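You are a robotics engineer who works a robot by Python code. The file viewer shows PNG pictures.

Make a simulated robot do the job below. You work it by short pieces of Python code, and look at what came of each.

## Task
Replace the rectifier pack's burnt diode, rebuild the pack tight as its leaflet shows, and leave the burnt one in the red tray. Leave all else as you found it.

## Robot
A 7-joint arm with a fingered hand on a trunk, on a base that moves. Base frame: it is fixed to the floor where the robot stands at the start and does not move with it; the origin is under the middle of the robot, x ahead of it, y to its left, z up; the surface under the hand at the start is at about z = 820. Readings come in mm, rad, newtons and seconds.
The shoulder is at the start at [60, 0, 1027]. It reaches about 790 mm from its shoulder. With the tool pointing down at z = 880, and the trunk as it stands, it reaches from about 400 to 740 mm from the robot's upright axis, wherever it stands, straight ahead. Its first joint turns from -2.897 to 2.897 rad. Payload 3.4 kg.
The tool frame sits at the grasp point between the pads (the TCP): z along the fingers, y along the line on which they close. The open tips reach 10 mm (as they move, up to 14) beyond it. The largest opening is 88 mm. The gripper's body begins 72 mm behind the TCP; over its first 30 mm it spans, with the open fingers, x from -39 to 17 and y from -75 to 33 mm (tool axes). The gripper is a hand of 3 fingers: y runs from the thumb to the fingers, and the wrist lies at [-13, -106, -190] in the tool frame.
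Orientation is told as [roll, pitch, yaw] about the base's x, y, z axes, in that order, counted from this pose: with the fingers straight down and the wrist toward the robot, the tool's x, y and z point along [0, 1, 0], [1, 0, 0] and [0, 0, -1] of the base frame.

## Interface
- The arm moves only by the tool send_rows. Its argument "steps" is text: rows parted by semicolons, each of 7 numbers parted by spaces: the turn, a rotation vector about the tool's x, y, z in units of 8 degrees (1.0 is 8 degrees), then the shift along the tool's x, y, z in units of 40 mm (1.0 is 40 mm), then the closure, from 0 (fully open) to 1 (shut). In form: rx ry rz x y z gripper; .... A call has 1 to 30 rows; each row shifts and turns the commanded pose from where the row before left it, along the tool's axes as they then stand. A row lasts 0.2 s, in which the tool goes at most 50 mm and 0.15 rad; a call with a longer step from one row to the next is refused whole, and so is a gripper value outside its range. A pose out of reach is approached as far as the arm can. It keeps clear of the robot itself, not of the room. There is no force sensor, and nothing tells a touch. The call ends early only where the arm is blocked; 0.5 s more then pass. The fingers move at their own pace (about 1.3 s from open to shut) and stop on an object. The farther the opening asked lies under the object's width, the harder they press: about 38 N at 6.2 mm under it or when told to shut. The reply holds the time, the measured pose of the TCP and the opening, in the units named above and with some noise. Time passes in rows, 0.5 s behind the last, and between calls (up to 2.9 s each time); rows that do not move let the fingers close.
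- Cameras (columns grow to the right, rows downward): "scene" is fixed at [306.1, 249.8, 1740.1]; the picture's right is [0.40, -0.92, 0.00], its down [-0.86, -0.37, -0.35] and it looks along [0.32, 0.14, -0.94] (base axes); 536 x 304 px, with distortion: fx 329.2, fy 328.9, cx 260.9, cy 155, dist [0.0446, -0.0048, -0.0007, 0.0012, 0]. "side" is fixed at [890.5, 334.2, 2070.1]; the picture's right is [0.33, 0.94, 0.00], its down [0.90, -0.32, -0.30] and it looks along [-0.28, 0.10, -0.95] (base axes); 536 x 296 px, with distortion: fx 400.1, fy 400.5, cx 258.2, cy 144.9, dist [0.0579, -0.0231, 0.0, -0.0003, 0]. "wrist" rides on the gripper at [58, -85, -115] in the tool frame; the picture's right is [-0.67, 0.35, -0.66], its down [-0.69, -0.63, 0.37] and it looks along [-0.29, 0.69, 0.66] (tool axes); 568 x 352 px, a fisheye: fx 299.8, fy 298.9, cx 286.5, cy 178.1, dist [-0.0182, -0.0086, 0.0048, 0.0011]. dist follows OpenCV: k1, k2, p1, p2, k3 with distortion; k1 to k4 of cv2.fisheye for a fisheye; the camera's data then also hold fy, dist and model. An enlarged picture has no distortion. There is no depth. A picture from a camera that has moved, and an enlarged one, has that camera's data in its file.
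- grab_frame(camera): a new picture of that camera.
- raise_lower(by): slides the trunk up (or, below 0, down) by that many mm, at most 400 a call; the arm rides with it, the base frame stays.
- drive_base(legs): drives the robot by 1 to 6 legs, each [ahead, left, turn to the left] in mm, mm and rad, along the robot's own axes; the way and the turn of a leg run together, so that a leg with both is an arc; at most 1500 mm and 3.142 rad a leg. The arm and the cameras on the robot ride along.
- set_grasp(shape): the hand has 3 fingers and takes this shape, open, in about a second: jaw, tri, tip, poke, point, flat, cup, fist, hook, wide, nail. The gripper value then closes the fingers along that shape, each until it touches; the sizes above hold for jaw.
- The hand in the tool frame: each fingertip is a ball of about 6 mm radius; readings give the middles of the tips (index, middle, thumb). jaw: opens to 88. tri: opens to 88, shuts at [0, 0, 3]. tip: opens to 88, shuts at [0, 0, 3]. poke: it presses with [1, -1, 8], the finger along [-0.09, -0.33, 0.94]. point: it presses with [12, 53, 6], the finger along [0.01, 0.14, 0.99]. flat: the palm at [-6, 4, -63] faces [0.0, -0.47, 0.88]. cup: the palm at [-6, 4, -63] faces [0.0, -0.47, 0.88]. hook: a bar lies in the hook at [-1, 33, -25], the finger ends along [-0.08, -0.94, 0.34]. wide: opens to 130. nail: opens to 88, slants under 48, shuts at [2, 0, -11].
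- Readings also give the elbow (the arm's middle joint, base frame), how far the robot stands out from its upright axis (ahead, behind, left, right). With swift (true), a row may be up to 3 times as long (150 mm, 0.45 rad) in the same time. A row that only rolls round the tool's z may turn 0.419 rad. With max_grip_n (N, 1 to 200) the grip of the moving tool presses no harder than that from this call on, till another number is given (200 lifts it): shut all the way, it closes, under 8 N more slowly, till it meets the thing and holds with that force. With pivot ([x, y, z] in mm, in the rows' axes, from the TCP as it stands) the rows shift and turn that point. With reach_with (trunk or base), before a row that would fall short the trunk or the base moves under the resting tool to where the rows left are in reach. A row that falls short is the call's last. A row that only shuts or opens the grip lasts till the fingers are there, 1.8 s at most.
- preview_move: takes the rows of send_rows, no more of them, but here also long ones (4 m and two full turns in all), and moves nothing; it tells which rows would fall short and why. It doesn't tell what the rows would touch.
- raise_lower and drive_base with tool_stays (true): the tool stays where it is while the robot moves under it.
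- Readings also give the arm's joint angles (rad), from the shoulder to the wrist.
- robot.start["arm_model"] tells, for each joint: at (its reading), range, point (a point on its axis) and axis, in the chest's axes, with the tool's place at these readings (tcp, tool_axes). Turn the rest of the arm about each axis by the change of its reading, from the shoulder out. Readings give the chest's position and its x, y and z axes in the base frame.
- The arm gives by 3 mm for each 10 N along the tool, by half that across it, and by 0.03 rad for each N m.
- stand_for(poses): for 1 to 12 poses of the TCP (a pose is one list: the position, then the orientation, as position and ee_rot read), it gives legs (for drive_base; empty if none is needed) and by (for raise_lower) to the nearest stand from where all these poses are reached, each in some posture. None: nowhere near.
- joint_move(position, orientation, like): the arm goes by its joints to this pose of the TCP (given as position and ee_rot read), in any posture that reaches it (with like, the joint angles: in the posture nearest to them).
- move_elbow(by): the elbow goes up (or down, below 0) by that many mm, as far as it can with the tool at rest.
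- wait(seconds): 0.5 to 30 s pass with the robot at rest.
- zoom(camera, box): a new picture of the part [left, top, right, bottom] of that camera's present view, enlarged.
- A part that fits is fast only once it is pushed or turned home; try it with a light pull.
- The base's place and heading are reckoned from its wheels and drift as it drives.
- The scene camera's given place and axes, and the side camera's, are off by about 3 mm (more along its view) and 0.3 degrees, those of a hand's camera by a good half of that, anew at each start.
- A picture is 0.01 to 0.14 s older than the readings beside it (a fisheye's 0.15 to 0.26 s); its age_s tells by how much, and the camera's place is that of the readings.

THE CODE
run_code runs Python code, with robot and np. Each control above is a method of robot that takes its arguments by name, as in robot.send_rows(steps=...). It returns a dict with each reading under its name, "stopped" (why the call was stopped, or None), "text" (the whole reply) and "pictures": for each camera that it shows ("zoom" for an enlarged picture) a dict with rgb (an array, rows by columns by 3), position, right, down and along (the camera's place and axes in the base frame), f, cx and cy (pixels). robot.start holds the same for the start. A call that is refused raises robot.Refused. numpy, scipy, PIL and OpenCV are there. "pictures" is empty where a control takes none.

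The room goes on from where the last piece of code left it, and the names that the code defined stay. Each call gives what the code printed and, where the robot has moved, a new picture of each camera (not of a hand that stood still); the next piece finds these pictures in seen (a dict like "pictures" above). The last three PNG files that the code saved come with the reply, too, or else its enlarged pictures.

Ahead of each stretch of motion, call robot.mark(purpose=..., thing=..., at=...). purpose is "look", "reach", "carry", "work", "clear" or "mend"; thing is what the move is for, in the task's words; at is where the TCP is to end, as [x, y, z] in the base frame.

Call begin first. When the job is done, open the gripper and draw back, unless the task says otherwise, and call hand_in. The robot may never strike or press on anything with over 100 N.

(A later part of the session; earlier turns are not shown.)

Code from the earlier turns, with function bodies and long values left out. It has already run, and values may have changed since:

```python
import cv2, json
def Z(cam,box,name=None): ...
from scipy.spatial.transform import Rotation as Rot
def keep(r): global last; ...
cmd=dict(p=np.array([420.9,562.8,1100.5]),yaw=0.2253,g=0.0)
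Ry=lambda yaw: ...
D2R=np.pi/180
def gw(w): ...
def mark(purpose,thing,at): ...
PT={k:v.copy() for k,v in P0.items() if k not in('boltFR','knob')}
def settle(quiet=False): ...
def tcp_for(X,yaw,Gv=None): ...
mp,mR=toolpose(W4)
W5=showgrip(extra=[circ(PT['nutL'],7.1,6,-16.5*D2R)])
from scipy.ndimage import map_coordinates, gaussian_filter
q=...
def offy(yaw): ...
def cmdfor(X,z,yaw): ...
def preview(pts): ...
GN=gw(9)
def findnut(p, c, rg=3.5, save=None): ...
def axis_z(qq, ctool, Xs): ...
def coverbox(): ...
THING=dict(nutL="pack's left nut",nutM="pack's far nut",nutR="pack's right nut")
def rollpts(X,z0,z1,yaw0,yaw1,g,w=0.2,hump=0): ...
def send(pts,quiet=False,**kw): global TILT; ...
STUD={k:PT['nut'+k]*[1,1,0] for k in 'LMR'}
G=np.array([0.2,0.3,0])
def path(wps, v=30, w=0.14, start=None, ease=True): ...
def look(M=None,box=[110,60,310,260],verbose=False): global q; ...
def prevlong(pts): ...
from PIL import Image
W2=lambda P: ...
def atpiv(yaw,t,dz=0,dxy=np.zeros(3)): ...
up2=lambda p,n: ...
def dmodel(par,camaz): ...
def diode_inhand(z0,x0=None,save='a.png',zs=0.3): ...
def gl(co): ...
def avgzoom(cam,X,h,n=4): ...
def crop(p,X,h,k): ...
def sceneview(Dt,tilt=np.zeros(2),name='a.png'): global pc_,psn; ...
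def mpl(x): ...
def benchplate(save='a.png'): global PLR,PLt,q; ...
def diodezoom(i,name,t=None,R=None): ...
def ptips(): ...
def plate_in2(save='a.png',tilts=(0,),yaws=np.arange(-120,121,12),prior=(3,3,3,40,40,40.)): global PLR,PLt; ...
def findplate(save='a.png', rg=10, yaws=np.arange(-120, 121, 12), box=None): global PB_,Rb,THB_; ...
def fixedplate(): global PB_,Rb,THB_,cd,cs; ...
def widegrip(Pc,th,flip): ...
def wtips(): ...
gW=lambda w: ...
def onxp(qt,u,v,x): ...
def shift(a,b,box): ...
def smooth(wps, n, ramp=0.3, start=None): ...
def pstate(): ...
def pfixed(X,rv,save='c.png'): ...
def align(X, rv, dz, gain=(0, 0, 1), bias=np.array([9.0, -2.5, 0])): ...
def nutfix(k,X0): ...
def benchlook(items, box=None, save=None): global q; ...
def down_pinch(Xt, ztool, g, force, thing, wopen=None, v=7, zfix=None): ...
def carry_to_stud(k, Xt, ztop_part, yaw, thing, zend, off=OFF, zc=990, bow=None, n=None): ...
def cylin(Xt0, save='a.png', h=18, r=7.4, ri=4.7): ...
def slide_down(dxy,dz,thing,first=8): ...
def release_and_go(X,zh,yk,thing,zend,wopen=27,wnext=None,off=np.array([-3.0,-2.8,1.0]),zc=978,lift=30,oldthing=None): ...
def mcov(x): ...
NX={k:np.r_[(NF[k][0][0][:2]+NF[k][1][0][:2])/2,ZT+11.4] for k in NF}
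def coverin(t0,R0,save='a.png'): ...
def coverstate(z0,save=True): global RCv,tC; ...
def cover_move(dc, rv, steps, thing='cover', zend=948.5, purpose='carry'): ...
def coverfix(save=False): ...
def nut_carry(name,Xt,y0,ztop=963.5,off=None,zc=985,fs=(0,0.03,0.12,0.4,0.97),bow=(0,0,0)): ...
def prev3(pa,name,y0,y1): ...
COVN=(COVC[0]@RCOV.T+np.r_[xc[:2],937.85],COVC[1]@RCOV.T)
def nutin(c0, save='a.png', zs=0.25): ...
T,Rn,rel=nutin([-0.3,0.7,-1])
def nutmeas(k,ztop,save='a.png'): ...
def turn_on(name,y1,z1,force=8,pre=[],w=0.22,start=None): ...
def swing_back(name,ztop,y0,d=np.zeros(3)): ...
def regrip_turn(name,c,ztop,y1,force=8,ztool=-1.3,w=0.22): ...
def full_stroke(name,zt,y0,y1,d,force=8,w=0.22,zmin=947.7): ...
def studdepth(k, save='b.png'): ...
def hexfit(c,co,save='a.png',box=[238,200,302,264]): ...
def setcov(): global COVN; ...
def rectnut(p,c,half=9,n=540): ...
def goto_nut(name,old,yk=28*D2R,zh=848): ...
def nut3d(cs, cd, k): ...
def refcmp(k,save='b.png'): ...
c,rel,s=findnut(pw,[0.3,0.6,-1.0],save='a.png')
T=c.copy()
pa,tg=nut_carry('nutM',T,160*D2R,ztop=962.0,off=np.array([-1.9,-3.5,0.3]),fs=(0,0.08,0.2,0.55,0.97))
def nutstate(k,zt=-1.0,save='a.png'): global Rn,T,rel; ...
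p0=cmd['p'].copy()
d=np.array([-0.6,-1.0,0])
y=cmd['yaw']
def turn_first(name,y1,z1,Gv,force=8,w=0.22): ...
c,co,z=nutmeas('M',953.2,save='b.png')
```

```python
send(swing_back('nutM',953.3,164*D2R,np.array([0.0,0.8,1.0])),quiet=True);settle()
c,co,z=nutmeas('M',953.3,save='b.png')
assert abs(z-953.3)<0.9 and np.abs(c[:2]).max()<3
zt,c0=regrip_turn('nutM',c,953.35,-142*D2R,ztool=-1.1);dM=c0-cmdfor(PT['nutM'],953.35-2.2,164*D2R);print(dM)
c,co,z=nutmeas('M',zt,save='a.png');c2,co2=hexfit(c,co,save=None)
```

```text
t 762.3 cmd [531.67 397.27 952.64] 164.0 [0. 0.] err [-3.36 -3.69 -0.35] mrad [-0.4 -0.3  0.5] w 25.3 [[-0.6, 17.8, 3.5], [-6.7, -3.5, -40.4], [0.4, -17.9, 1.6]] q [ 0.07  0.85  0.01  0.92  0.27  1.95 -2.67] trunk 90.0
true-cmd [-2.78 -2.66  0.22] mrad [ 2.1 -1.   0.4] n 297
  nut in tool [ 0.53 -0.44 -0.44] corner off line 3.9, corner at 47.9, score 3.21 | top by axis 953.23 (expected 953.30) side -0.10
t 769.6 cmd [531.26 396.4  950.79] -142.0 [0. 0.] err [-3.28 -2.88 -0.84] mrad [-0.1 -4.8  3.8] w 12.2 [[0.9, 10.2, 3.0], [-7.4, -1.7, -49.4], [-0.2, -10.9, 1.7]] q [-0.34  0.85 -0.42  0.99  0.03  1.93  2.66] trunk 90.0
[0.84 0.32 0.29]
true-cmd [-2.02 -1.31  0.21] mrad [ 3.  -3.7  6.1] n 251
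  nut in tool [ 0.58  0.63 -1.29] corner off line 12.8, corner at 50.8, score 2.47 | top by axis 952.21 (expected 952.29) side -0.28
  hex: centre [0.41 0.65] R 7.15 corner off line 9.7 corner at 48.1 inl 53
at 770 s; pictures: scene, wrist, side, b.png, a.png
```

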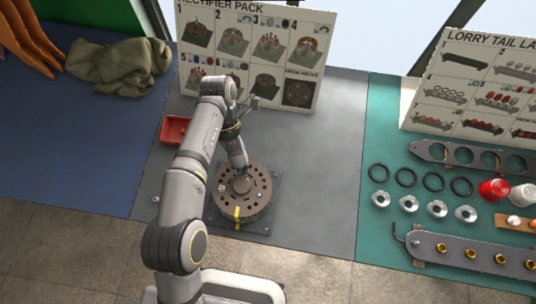

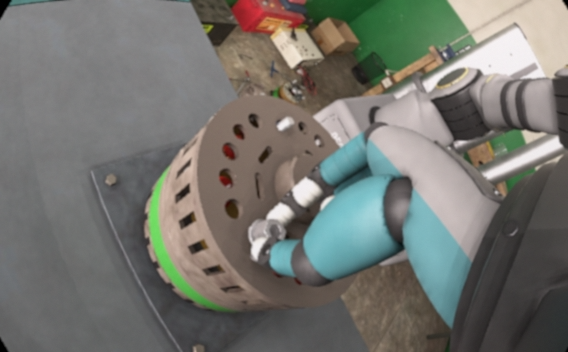

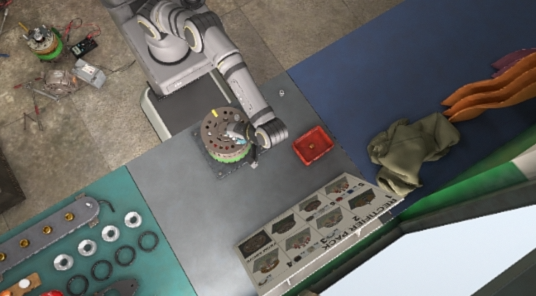

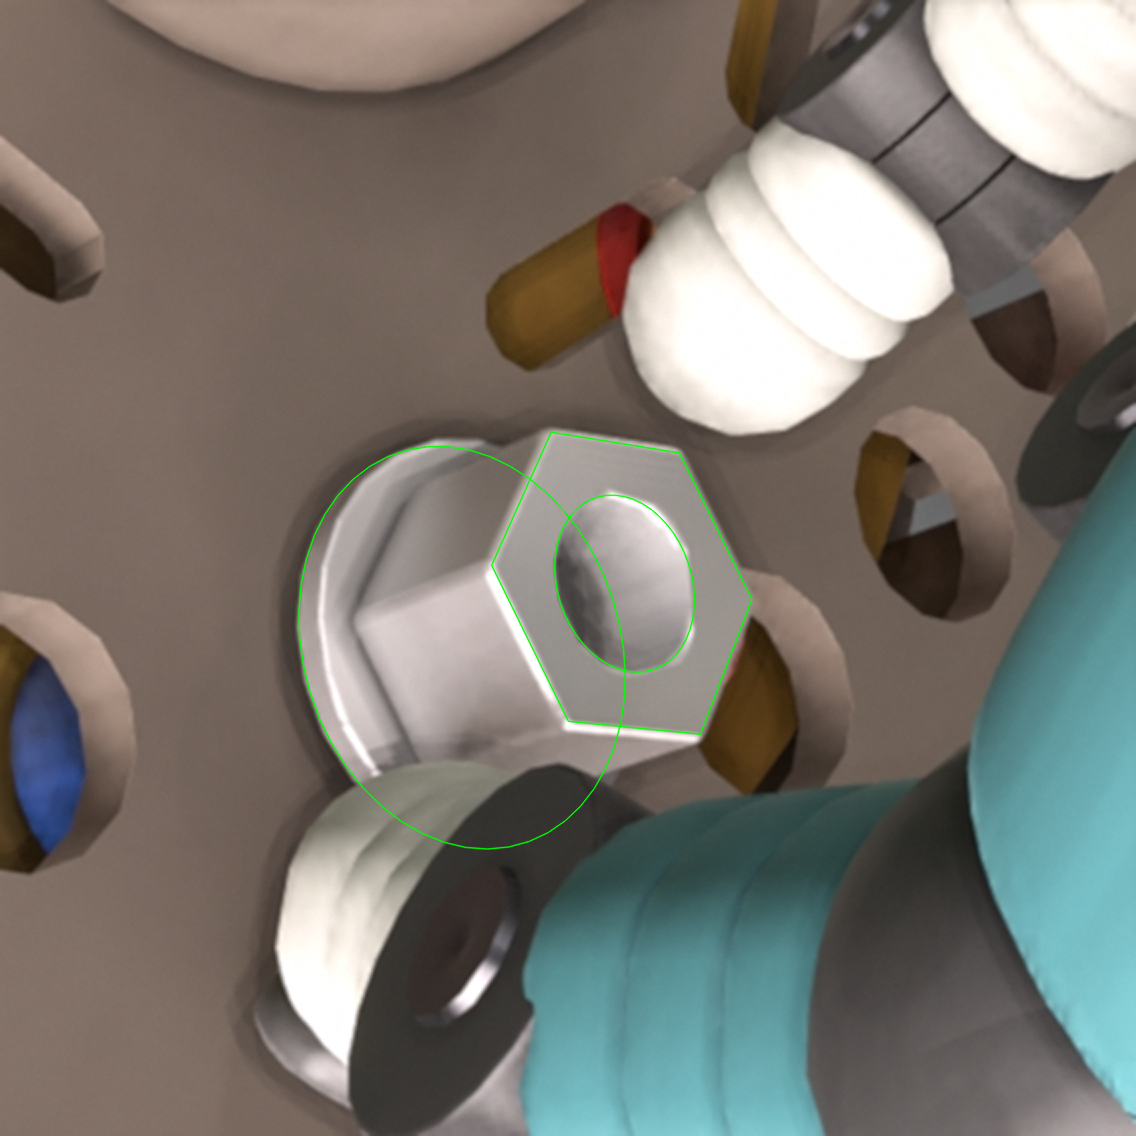

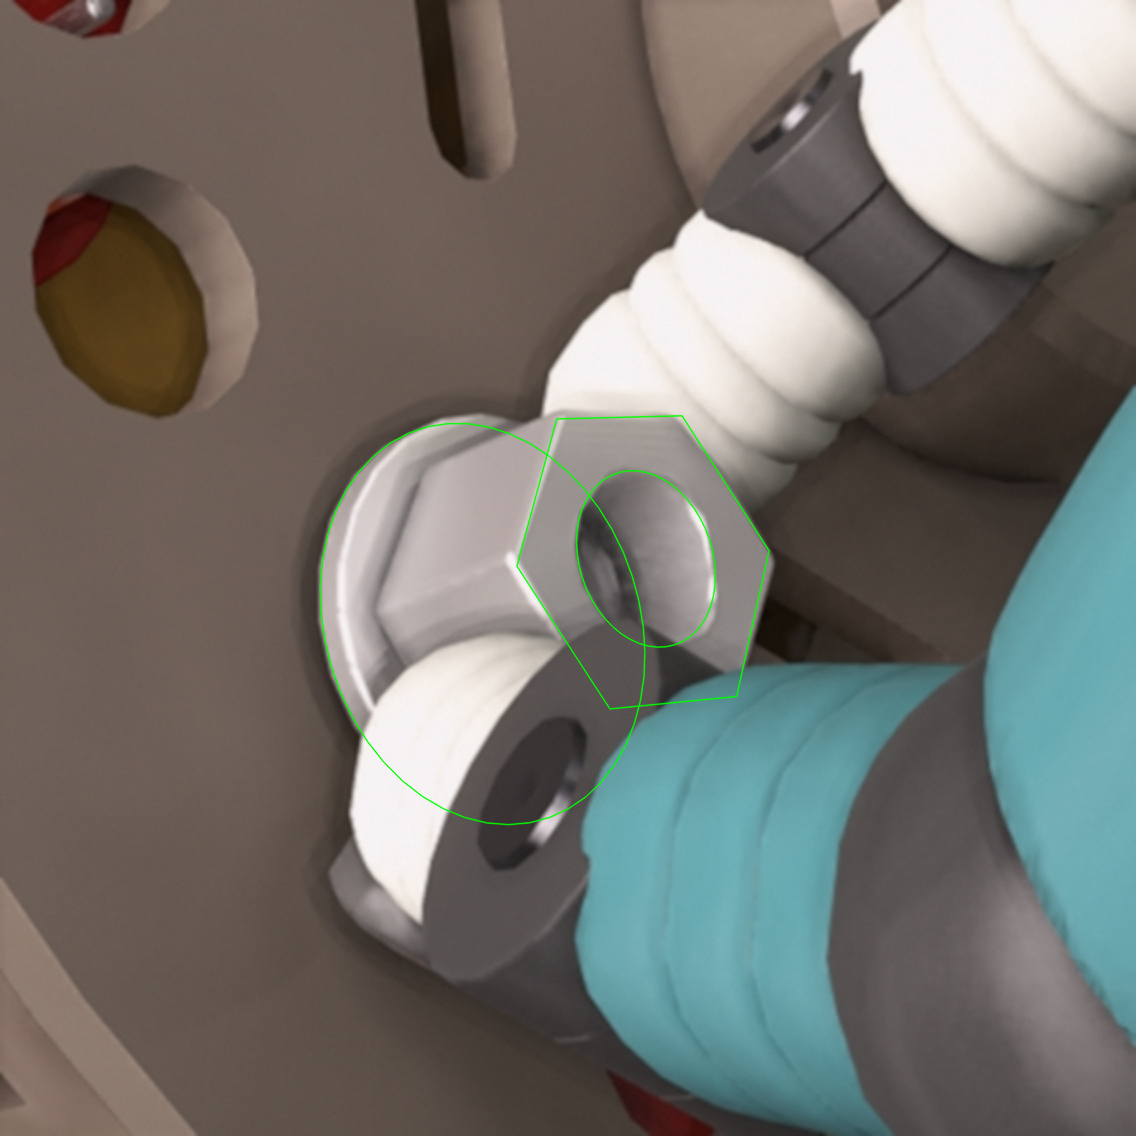

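```python
dM=np.array([0.7,0.4,0.5])
zt=full_stroke('nutM',952.25,164*D2R,-142*D2R,dM)
c,co,z=nutmeas('M',zt,save=None);c2,co2=hexfit(c,co,save=None);assert abs(z-zt)<0.7 and abs(co2-9)<12
zt=full_stroke('nutM',zt,164*D2R,-142*D2R,dM)
c,co,z=nutmeas('M',zt,save=None);c2,co2=hexfit(c,co)
for y1 in (-150,-156,-162): print(y1,preview(rollpts(PT['nutM'],950,950,-142*D2R,164*D2R,GN,w=0.4)+rollpts(PT['nutM'],948,948,164*D2R,y1*D2R,GN,w=0.45))[:200])
```

```text
t 782.6 cmd [531.26 396.4  949.69] -142.0 [0. 0.] err [-2.8  -0.21  0.64] mrad [-1.4 -3.2 -0.2] w 13.3 [[0.8, 10.1, 3.5], [-6.4, -2.9, -49.0], [-0.2, -11.3, 2.1]] q [-0.35  0.86 -0.45  0.99  0.05  1.93  2.65] trunk 90.0
true-cmd [-2.3  -0.85 -0.13] mrad [ 2.9 -1.8  5.4] n 256
  nut in tool [ 1.    0.71 -1.63] corner off line 11.5, corner at 49.5, score 2.66 | top by axis 951.18 (expected 951.19) side -0.37
  hex: centre [0.83 0.7 ] R 7.13 corner off line 8.5 corner at 46.8 inl 52
t 794.6 cmd [531.26 396.4  948.62] -142.0 [0. 0.] err [-4.05 -2.09 -2.04] mrad [0.9 3.4 1.3] w 11.8 [[2.1, 7.7, 2.3], [-6.3, -1.7, -48.9], [-1.0, -7.6, 2.6]] q [-0.38  0.87 -0.5   0.99  0.08  1.93  2.63] trunk 90.0
true-cmd [-3.09 -0.49 -0.39] mrad [6.7 4.3 6.7] n 254
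  nut in tool [ 1.78  0.2  -1.89] corner off line 9.2, corner at 47.2, score 2.18 | top by axis 949.99 (expected 950.12) side -0.41
  hex: centre [1.65 0.61] R 7.09 corner off line 6.8 corner at 45.1 inl 35
-150 every row is in reach
-156 every row is in reach
-162 every row is in reach
at 795 s; pictures: scene, wrist, side, a.png
```

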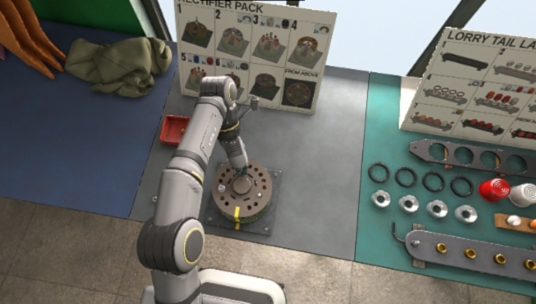

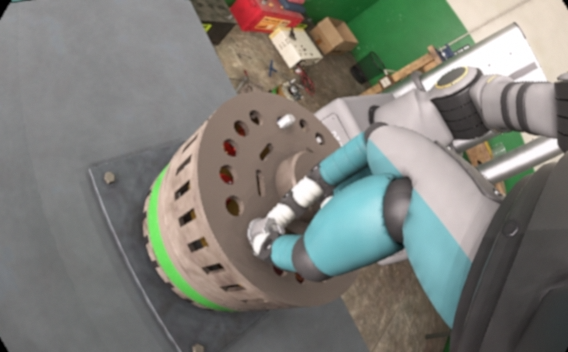

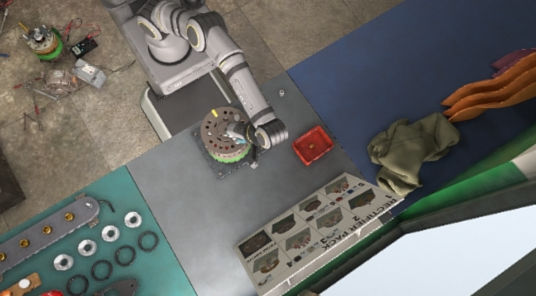

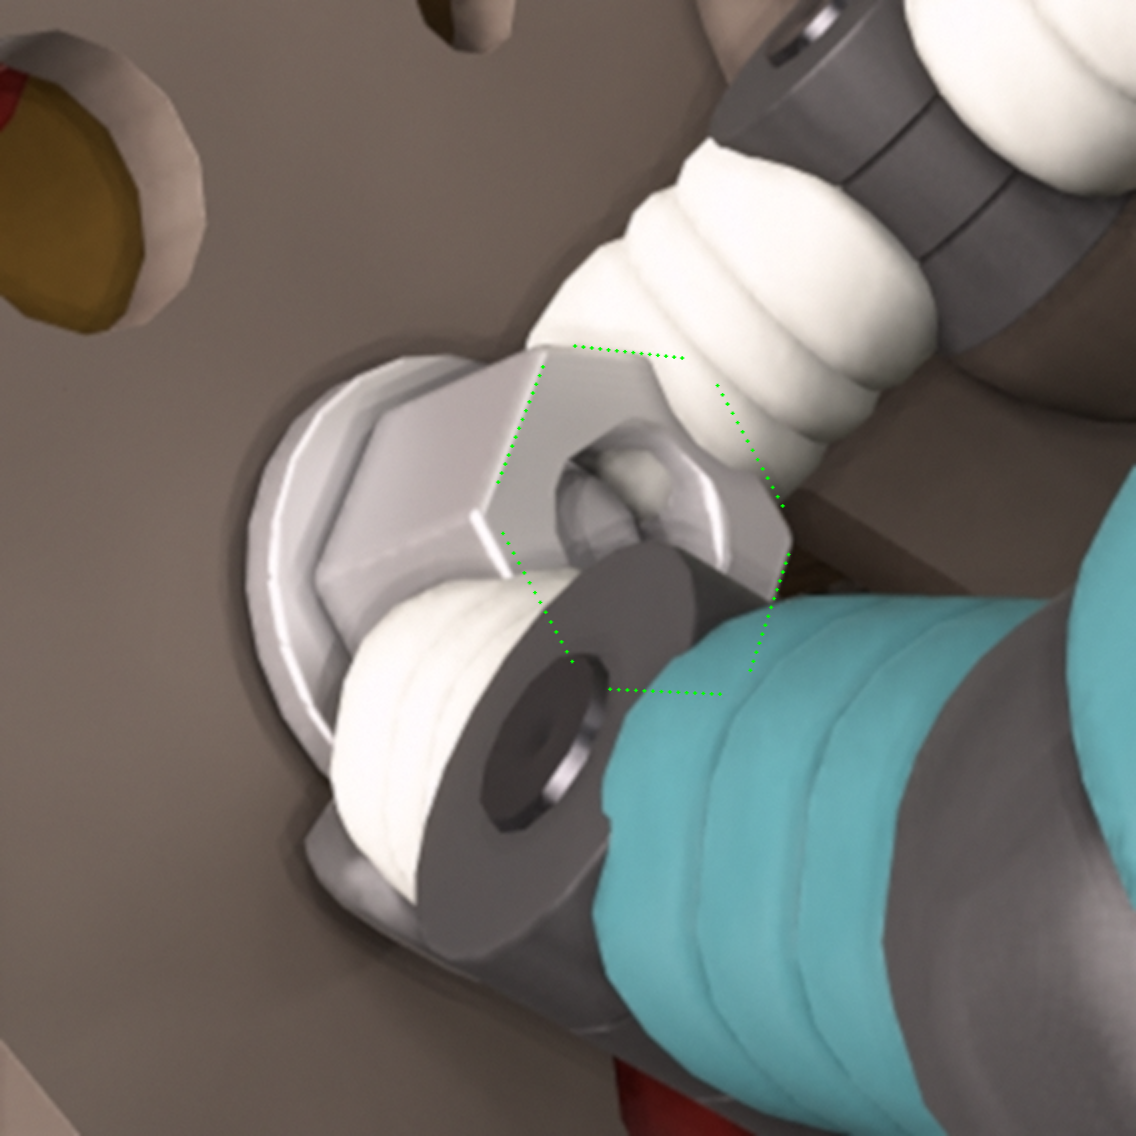

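```python
mark('work',THING['nutM'],cmd['p']);send([(cmd['p'].copy(),cmd['yaw'],gw(24))])
ft=np.array(last['fingertips']);assert ft[0,1]>15.5 and ft[2,1]<-15.5
pb=swing_back('nutM',950.0,164*D2R,dM+[0,0,0.2])[1:];send(pb,quiet=True);settle()
c,co,z=nutmeas('M',950.1,save=None);c2,co2=hexfit(c,co)
```

```text
t 795.8 cmd [531.26 396.4  948.62] -142.0 [0. 0.] err [-4.87 -0.66  0.13] mrad [1.  0.2 3.1] w 24.0 [[0.0, 15.9, 3.0], [-7.3, -4.1, -41.0], [0.5, -17.8, 2.6]] q [-0.38  0.87 -0.5   1.    0.08  1.93  2.63] trunk 90.0
t 800.3 cmd [532.37 396.87 949.04] 164.0 [0. 0.] err [-4.28 -1.89  0.02] mrad [2.4 1.9 2.8] w 24.9 [[0.4, 18.5, 3.5], [-7.3, -2.2, -40.6], [0.5, -17.8, 2.6]] q [ 0.02  0.86 -0.09  0.92  0.33  1.96 -2.71] trunk 90.0
true-cmd [-2.68 -1.69 -0.67] mrad [ 4.1  3.7 11.9] n 303
  nut in tool [ 0.73  0.32 -1.73] corner off line 2.1, corner at 46.1, score 3.10 | top by axis 950.48 (expected 950.10) side -0.50
  hex: centre [0.87 0.37] R 7.21 corner off line 2.2 corner at 46.9 inl 66
at 800 s; pictures: scene, wrist, side, a.png
```

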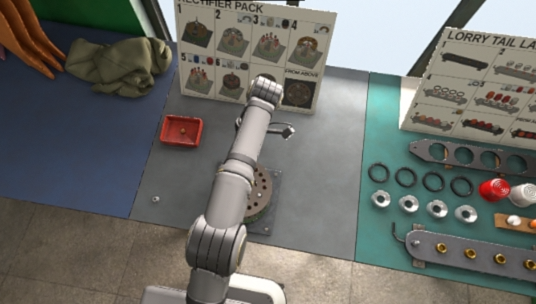

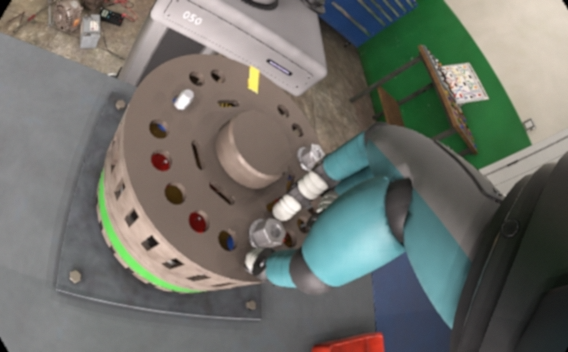

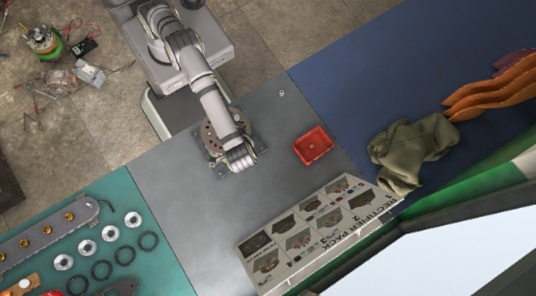

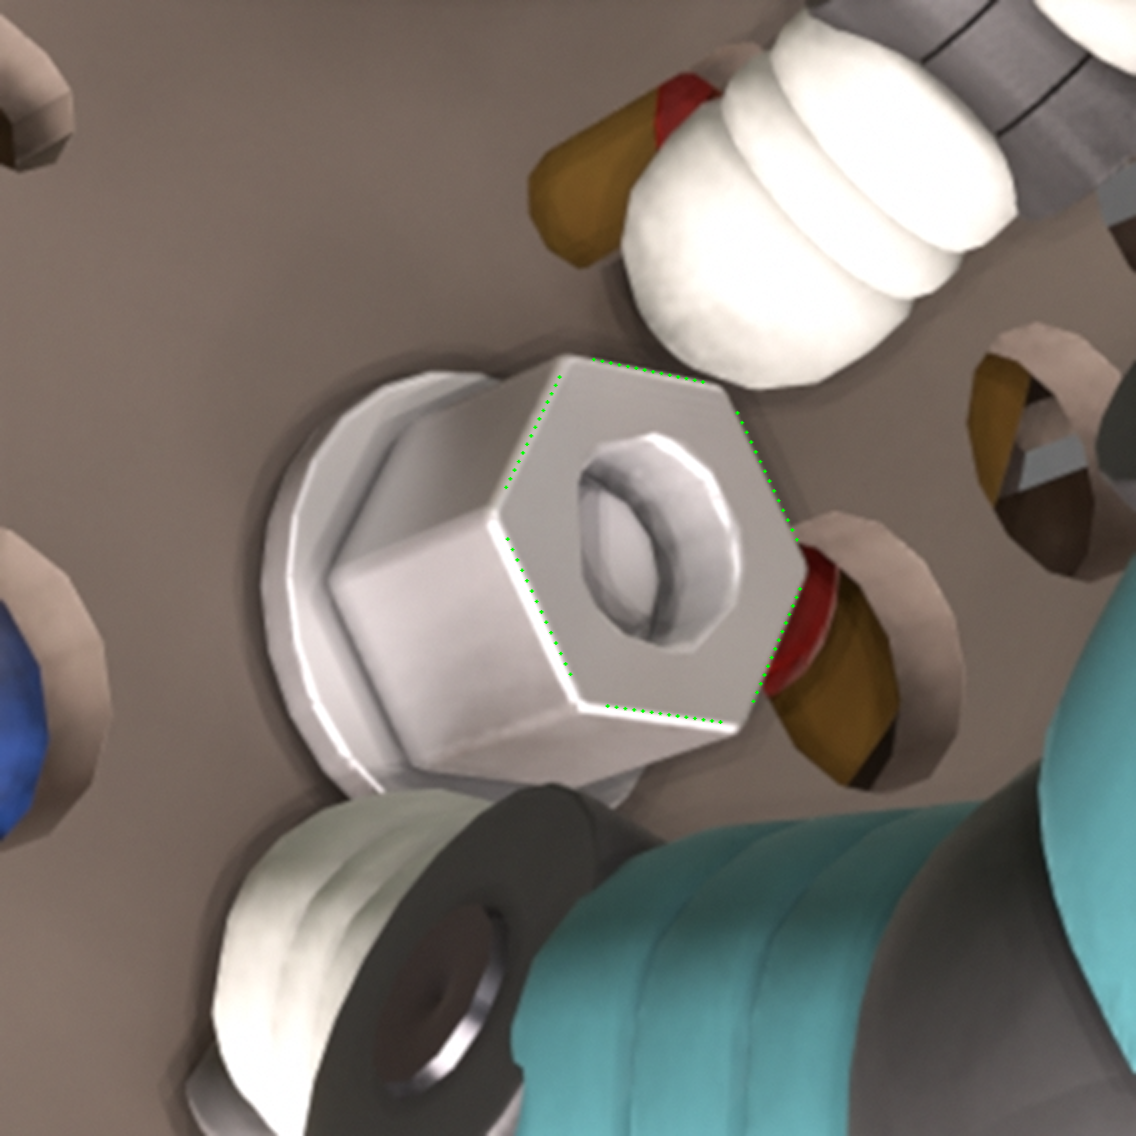

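```python
y=cmd['yaw'];c0=cmd['p']+Ry(y)@np.array([0.3,-0.1,0])+[0,0,0.6]
turn_on('nutM',-160*D2R,947.9,force=13,pre=[(c0,y,cmd['g']),(c0,y,GN)],start=c0,w=0.2)
xc=coverfix();setcov()
c,co,z=nutmeas('M',949.2,save=None);c2,co2=hexfit(c,co)
```

```text
t 809.3 cmd [531.36 396.35 948.6 ] -160.0 [0. 0.] err [-2.32 -6.12 -0.53] mrad [ -3.3 -11.   -1.9] w 9.0 [[2.3, 7.2, 2.4], [-7.9, -2.9, -47.4], [-0.2, -10.2, 2.6]] q [-0.19  0.89 -0.28  0.91  0.11  2.    2.97] trunk 90.0
multifit [483.36 372.64 937.84  -3.87  -0.88  -0.27] [(369, 480), (351, 480)] med 0.25
cover: centre [ 0.05 -0.93  0.14] rot [-3.87 -0.88 -0.27]
true-cmd [-0.59 -5.44 -0.31] mrad [  1.3 -11.3  -0.7] n 227
  nut in tool [-2.55  1.29 -0.91] corner off line -26.7, corner at 53.3, score 0.96 | top by axis 949.25 (expected 949.20) side 1.15
  hex: centre [-2.11  1.6 ] R 7.01 corner off line -19.1 corner at 0.8 inl 30
at 809 s; pictures: scene, wrist, side, a.png
```

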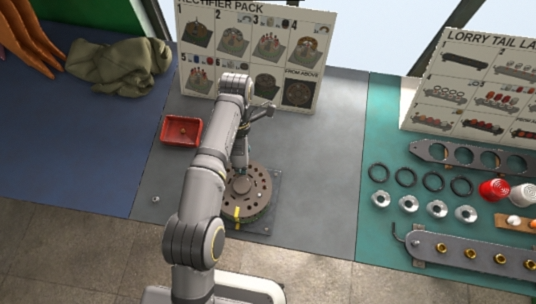

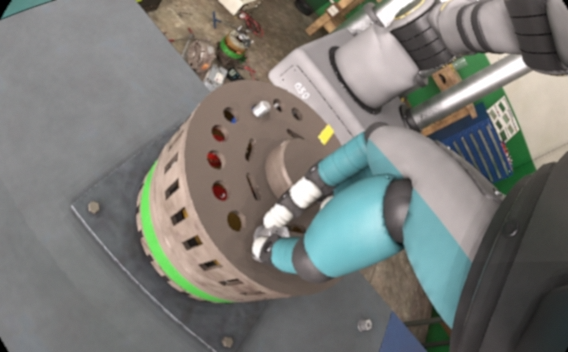

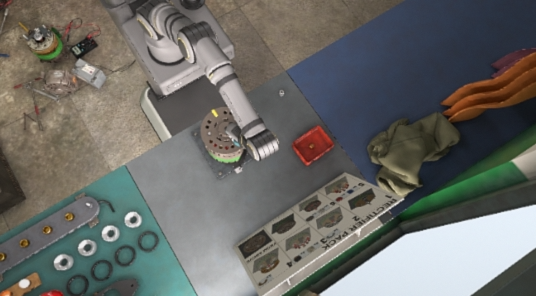

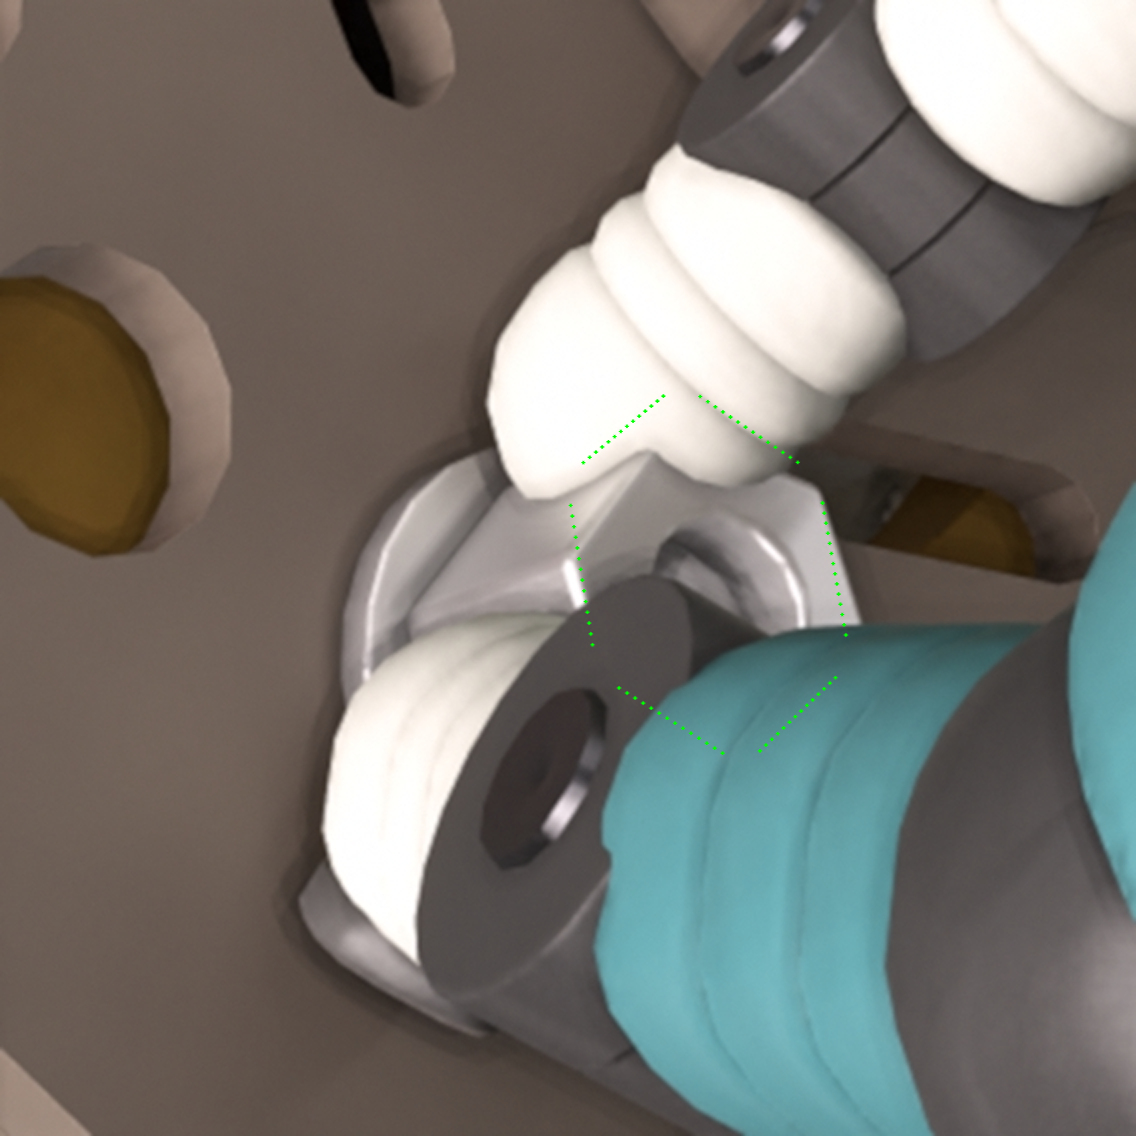

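```python
mark('clear',THING['nutM'],cmd['p']);send([(cmd['p'].copy(),cmd['yaw'],gw(24))],quiet=True);settle()
look(M=COVN,box=coverbox());ce=q['tR'].T@(np.r_[STUD['M'][:2],949.2]-q['tp']);print(ce)
pn=Z('wrist',[238,200,302,264]);c,rel,s=findnut(pn,ce,rg=2.5);print(c,rel,s);c2,co2=hexfit(c,rel%60-30)
def depthcmp(pn,c,save='b.png'):
    ims=[]
    for p_,c_ in [(W5,[0,0,-2.8]),(pn,c)]:
        im,g,k,cc=rectnut(p_,c_);pr=im[255:285].astype(float).mean((0,2));d=np.gradient(gaussian_filter(pr,2));m=(g>-1.5)&(g<2.2)
        print('stud edge',g[m][d[m].argmin()].round(2),'dark ring',g[m][pr[m].argmin()].round(2))
        im=im.copy()
        for x_ in range(-4,5): cv2.line(im,(int((x_+9)*30),330),(int((x_+9)*30),345),(0,255,0),1)
        ims.append(im)
    Image.fromarray(np.hstack(ims)).save(save)
depthcmp(pn,c2)
```

```text
t 811.3 cmd [531.36 396.35 948.6 ] -160.0 [0. 0.] err [-5.36 -0.39  0.42] mrad [-1.9  0.3 -0.6] w 24.3 [[0.4, 17.7, 2.7], [-6.9, -3.8, -39.6], [0.3, -19.4, 1.9]] q [-0.19  0.89 -0.28  0.89  0.12  2.02  2.98] trunk 90.0
true-cmd [-3.32 -0.24  1.43] mrad [ 7.6 -1.5 -0.8] n 235
[ 2.38 -0.21  0.82]
[2.1  0.03 0.82] 22.57122342348282 3.027901732995401
  hex: centre [2.04 0.16] R 7.26 corner off line -10.4 corner at 9.5 inl 68
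stud edge 0.52 dark ring 0.75
stud edge 0.62 dark ring 0.82
at 811 s; pictures: scene, wrist, side, a.png, b.png
```

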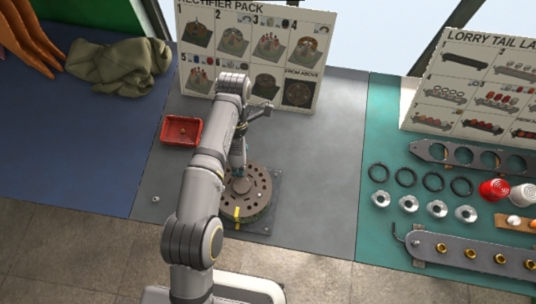

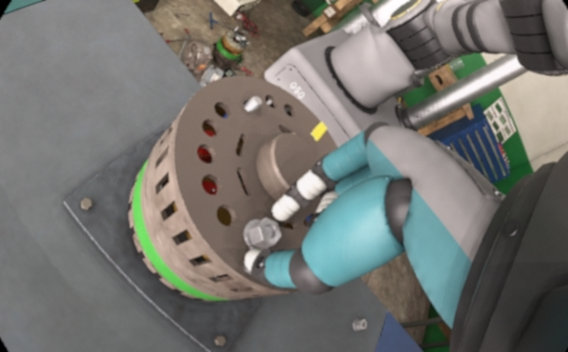

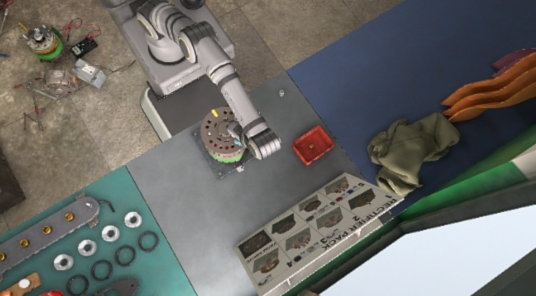

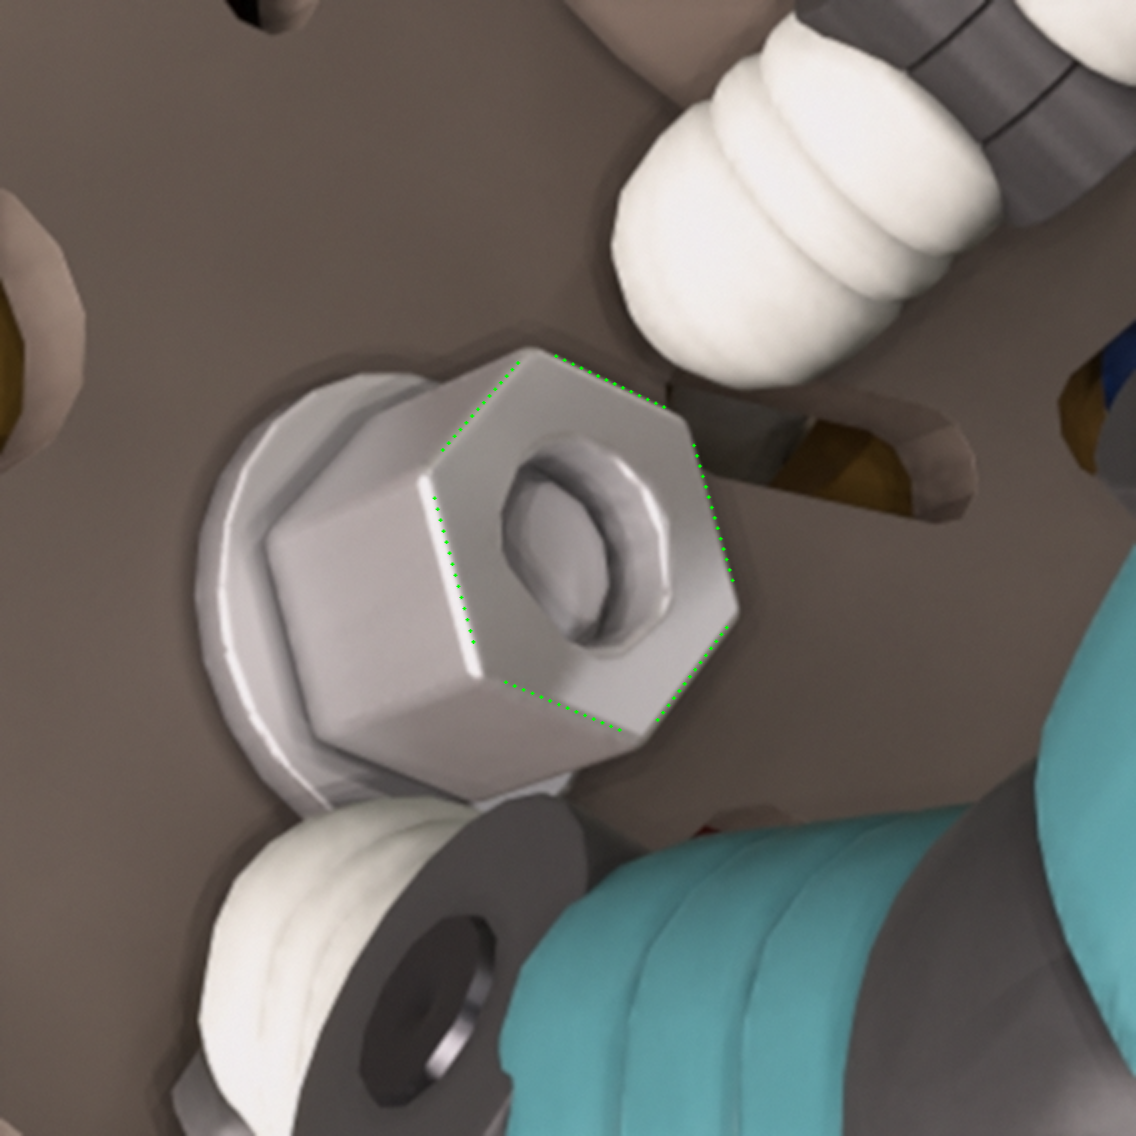

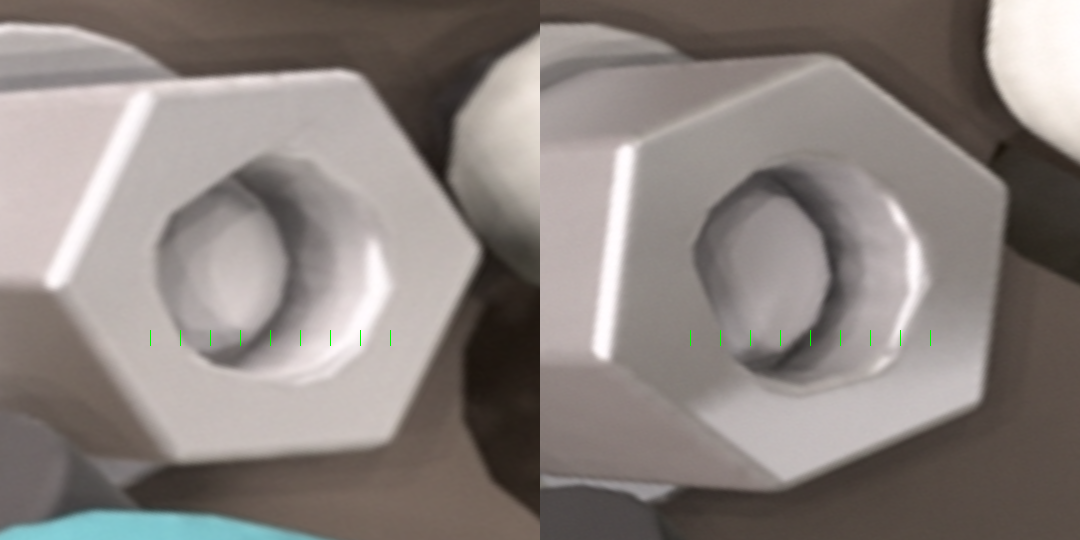

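```python
pa,tg=goto_nut('nutR','nutM')
mark('reach',THING['nutR'],tg*[1,1,0]+[0,0,830]);send(pa,quiet=True);settle()
pw=Z('wrist',[200,190,295,285])
for dz in (0,1,2): print(dz,findnut(pw,[0,0,cmd['p'][2]+dz-831.7],rg=4,save='a.png'))
xc=coverfix();setcov()
Image.fromarray(np.hstack([refcmp('L',None),refcmp('M',None)])).save('b.png')
```

```text
27 would fall short: row 2 (row 2: joint 6, 7 at its end (1 is at the shoulder); short by 7.0 mm and 0.017 rad; another posture of the arm reaches the last pose; with reach_with the robot looks for a place from which the rows are in reach)
STOPPED/SHORT t: 812.0
position: [527.5, 396.7, 952.4]
ee_rot: [0.003, 0.016, -2.788]
width: 24.2
shape: tip
fingertips: [[0.4, 17.7, 2.7], [-6.8, -3.3, -39.6], [0.3, -19.4, 1.9]]
joint angles: [-0.161, 0.871, -0.204, 0.901, 0.072, 2.009, 2.998]
elbow: [315.9, 369.4, 1167.9]
out of reach, approached as far as the arm can: row 2 (row 2: joint 6, 7 at its end (1 is at the shoulder); short by 6.0 mm and 0.017 rad)
joints allow a turn about the tool's z of: [0.0, -2.793]
trunk travel left (down, up): [-500.0, 90.0]
robot x, y, heading: [56.0, 277.4, 0.223]
stands out: [640.0, 276.0, 277.0, 268.0]
chest position: [51.7, 281.7, 1026.7]
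chest axes: [[0.9748, 0.2232, 0.0], [-0.2232, 0.9748, -0.0007], [-0.0001, 0.0007, 1.0]]
t 812.5 cmd [382.99 598.01 846.8 ] 28.0 [0. 0.] err [ 145.27 -202.22  106.12] mrad [ -23.4  -11.1 3009.7] w 24.2 [[0.4, 17.7, 2.7], [-6.8, -3.3, -39.6], [0.3, -19.4, 1.9]] q [-0.16  0.87 -0.2   0.9   0.07  2.01  3.  ] trunk 90.0
0 (array([ 2.94, -1.62, 15.1 ]), np.float64(-17.041029165333704), np.float64(1.111304093585636))
1 (array([ 3.93,  1.16, 16.1 ]), np.float64(25.992467066717722), np.float64(1.193517351803781))
2 (array([ 3.52,  1.78, 17.1 ]), np.float64(25.799073743372432), np.float64(1.1793682959751086))
multifit [483.34 372.63 937.78  -3.74  -2.07  -1.58] [(358, 480), (364, 480)] med 0.25
cover: centre [ 0.03 -0.94  0.08] rot [-3.74 -2.07 -1.58]
L start off stud [-0.07  0.1 ] top 950.17 corner at 43.2
L now off stud [-0.01  0.17] top 950.01 corner at 58.9
M start off stud [-0.22 -0.14] top 950.01 corner at 42.7
M now off stud [-0.08 -0.02] top 950.16 corner at 8.4
at 812 s; pictures: scene, wrist, side, a.png, b.png
```

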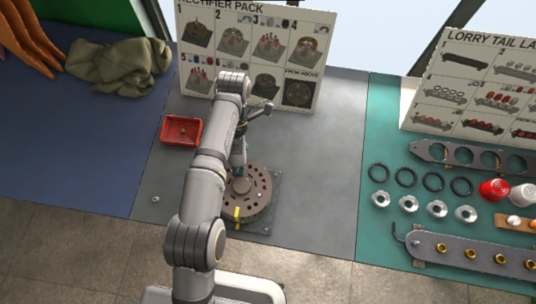

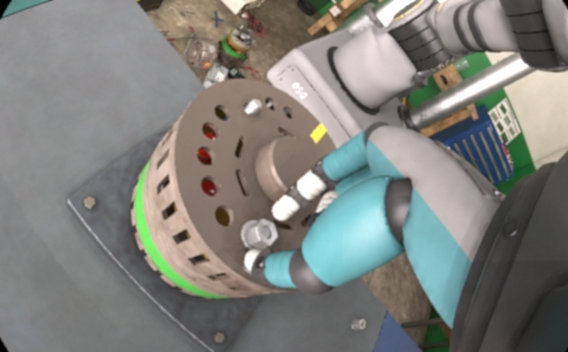

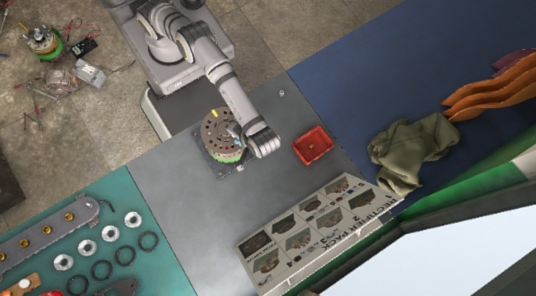

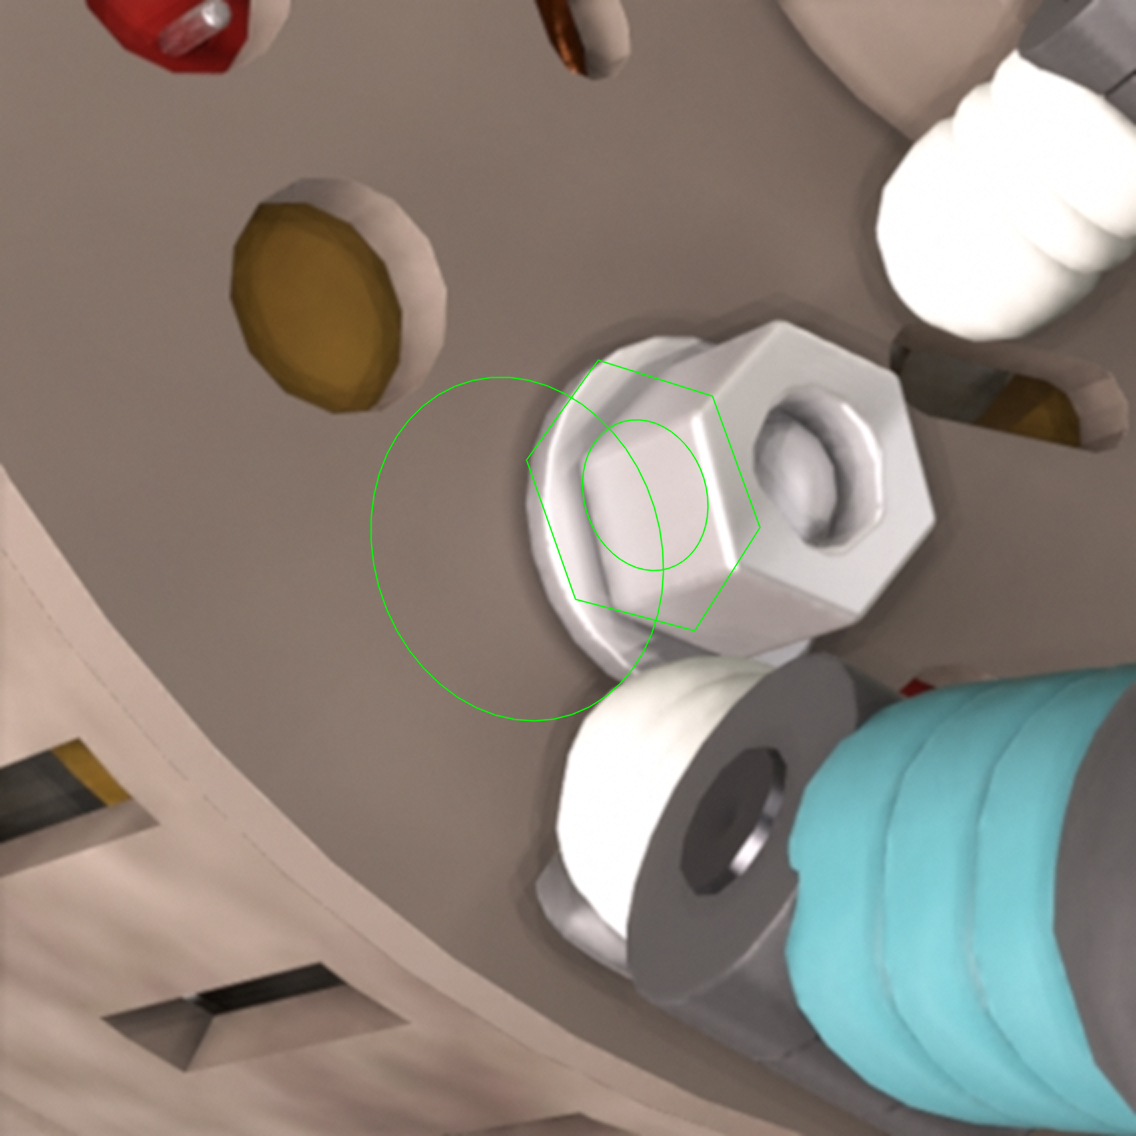

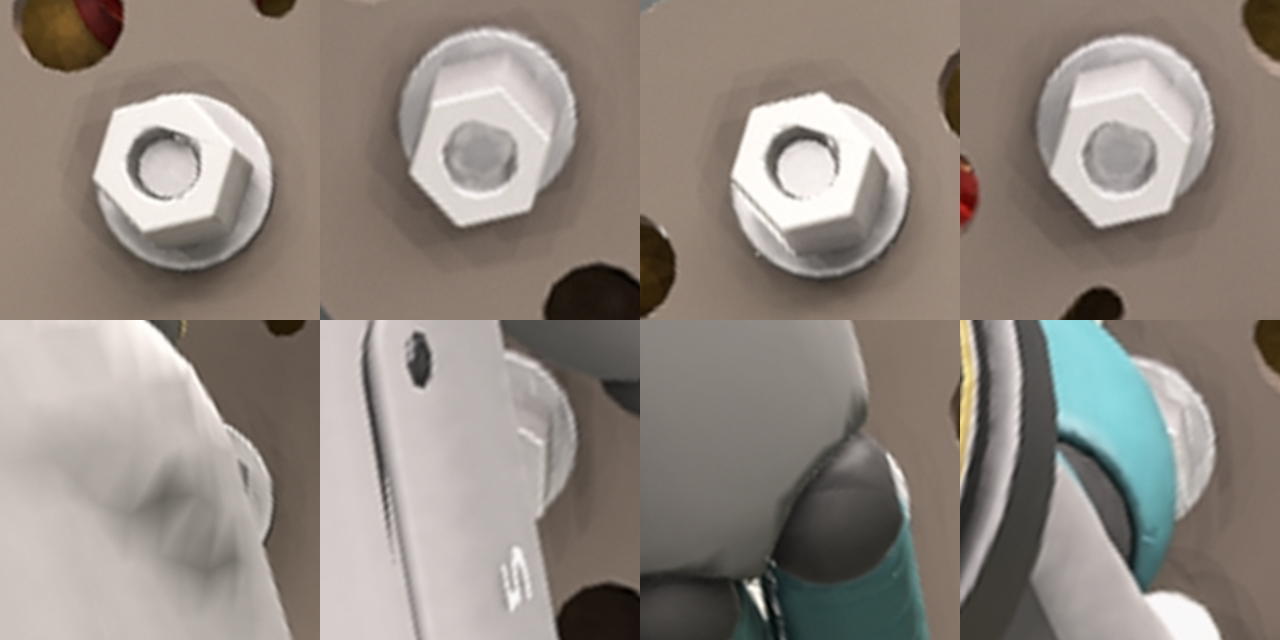

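```python
print(pa[0][0],pa[1][0],mp)
rv=Rot.from_matrix(mR@Ry(-160*D2R).T).as_rotvec();print(rv*1000)
cmd.update(p=np.array([531.5,397.0,953.2]),yaw=-160*D2R+rv[2],g=gw(24),t=np.zeros(2));TILT=np.array([rv[0],rv[1],0])
def goto_nut(name,old,yk=28*D2R,zh=848,f0=0.07):
    p0=cmd['p'].copy();y0=cmd['yaw'];g=gw(24);f=lambda s:y0+(yk-y0)*s
    tg=tcp_for(NX[name]*[1,1,0]+[0,0,zh],yk)-np.array([-3.2,-1.8,1.2]);d=(tg-p0)*[1,1,0]
    pa=path([(p0+[0,0,14],f(f0),g,9),(p0*[1,1,0]+0.05*d+[0,0,978],f(0.17),None,20),(p0*[1,1,0]+0.45*d+[0,0,980],f(0.52),None),(p0*[1,1,0]+0.86*d+[0,0,945],f(0.8),None),(tg*[1,1,0]+[0,0,890],f(0.96),None),(tg+[0,0,10],yk,None),(tg,None,None,8)],v=38,w=0.143)
    pa=[(p,y,g,t) for p,y,_,t in pa];print(len(pa),preview(pa) if len(pa)<=30 else prevlong(pa));return pa,tg
pa,tg=goto_nut('nutR','nutM',zh=853,f0=0.1)
```

```text
[531.36 396.35 953.04] [531.36 396.35 961.92] [528.27 395.79 952.92]
[  6.25 -15.96   7.8 ]
26 would fall short: row 2 (row 2: joint 6, 7 at its end (1 is at the shoulder); short by 7.0 mm and 0.14 rad; another posture of the arm reaches the last pose; with reach_with the robot looks for a place from which the rows are in reach)
at 812 s; pictures: scene, wrist, side
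```

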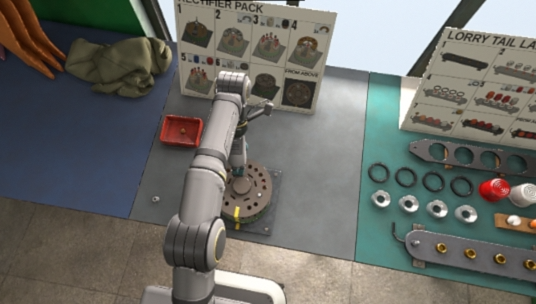

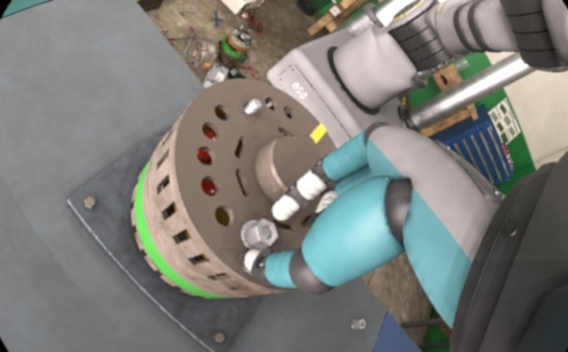

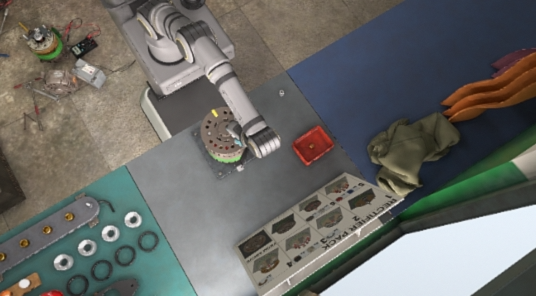

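```python
def goto_nut(name,old,yk=28*D2R,zh=848,pre=20):
    p0=cmd['p'].copy();y0=cmd['yaw'];g=gw(24);y1=y0+pre*D2R;f=lambda s:y1+(yk-y1)*s
    tg=tcp_for(NX[name]*[1,1,0]+[0,0,zh],yk)-np.array([-3.2,-1.8,1.2]);d=(tg-p0)*[1,1,0]
    pa=path([(p0,y1,g),(p0+[0,0,13],f(0.1),g,9),(p0*[1,1,0]+0.05*d+[0,0,978],f(0.2),None,20),(p0*[1,1,0]+0.45*d+[0,0,980],f(0.52),None),(p0*[1,1,0]+0.86*d+[0,0,945],f(0.8),None),(tg*[1,1,0]+[0,0,890],f(0.96),None),(tg+[0,0,10],yk,None),(tg,None,None,8)],v=38,w=0.143)
    pa=[(p,y,g,t) for p,y,_,t in pa];print(pre,len(pa),preview(pa) if len(pa)<=30 else prevlong(pa));return pa,tg
for pre in (5,12,20,30): pa,tg=goto_nut('nutR','nutM',zh=853,pre=pre)
print(robot.preview_move(steps='0 0 -1 0 0 0 %.3f'%gw(24))['text'][:300])
```

```text
5 26 every row is in reach
12 26 every row is in reach
20 26 every row is in reach
30 26 every row is in reach
every row is in reach
fingertips at the last pose, as now bent (base frame): [[512.0, 388.0, 951.0], [526.0, 404.0, 994.0], [544.0, 405.0, 952.0]]
at 812 s; pictures: scene, wrist, side
```

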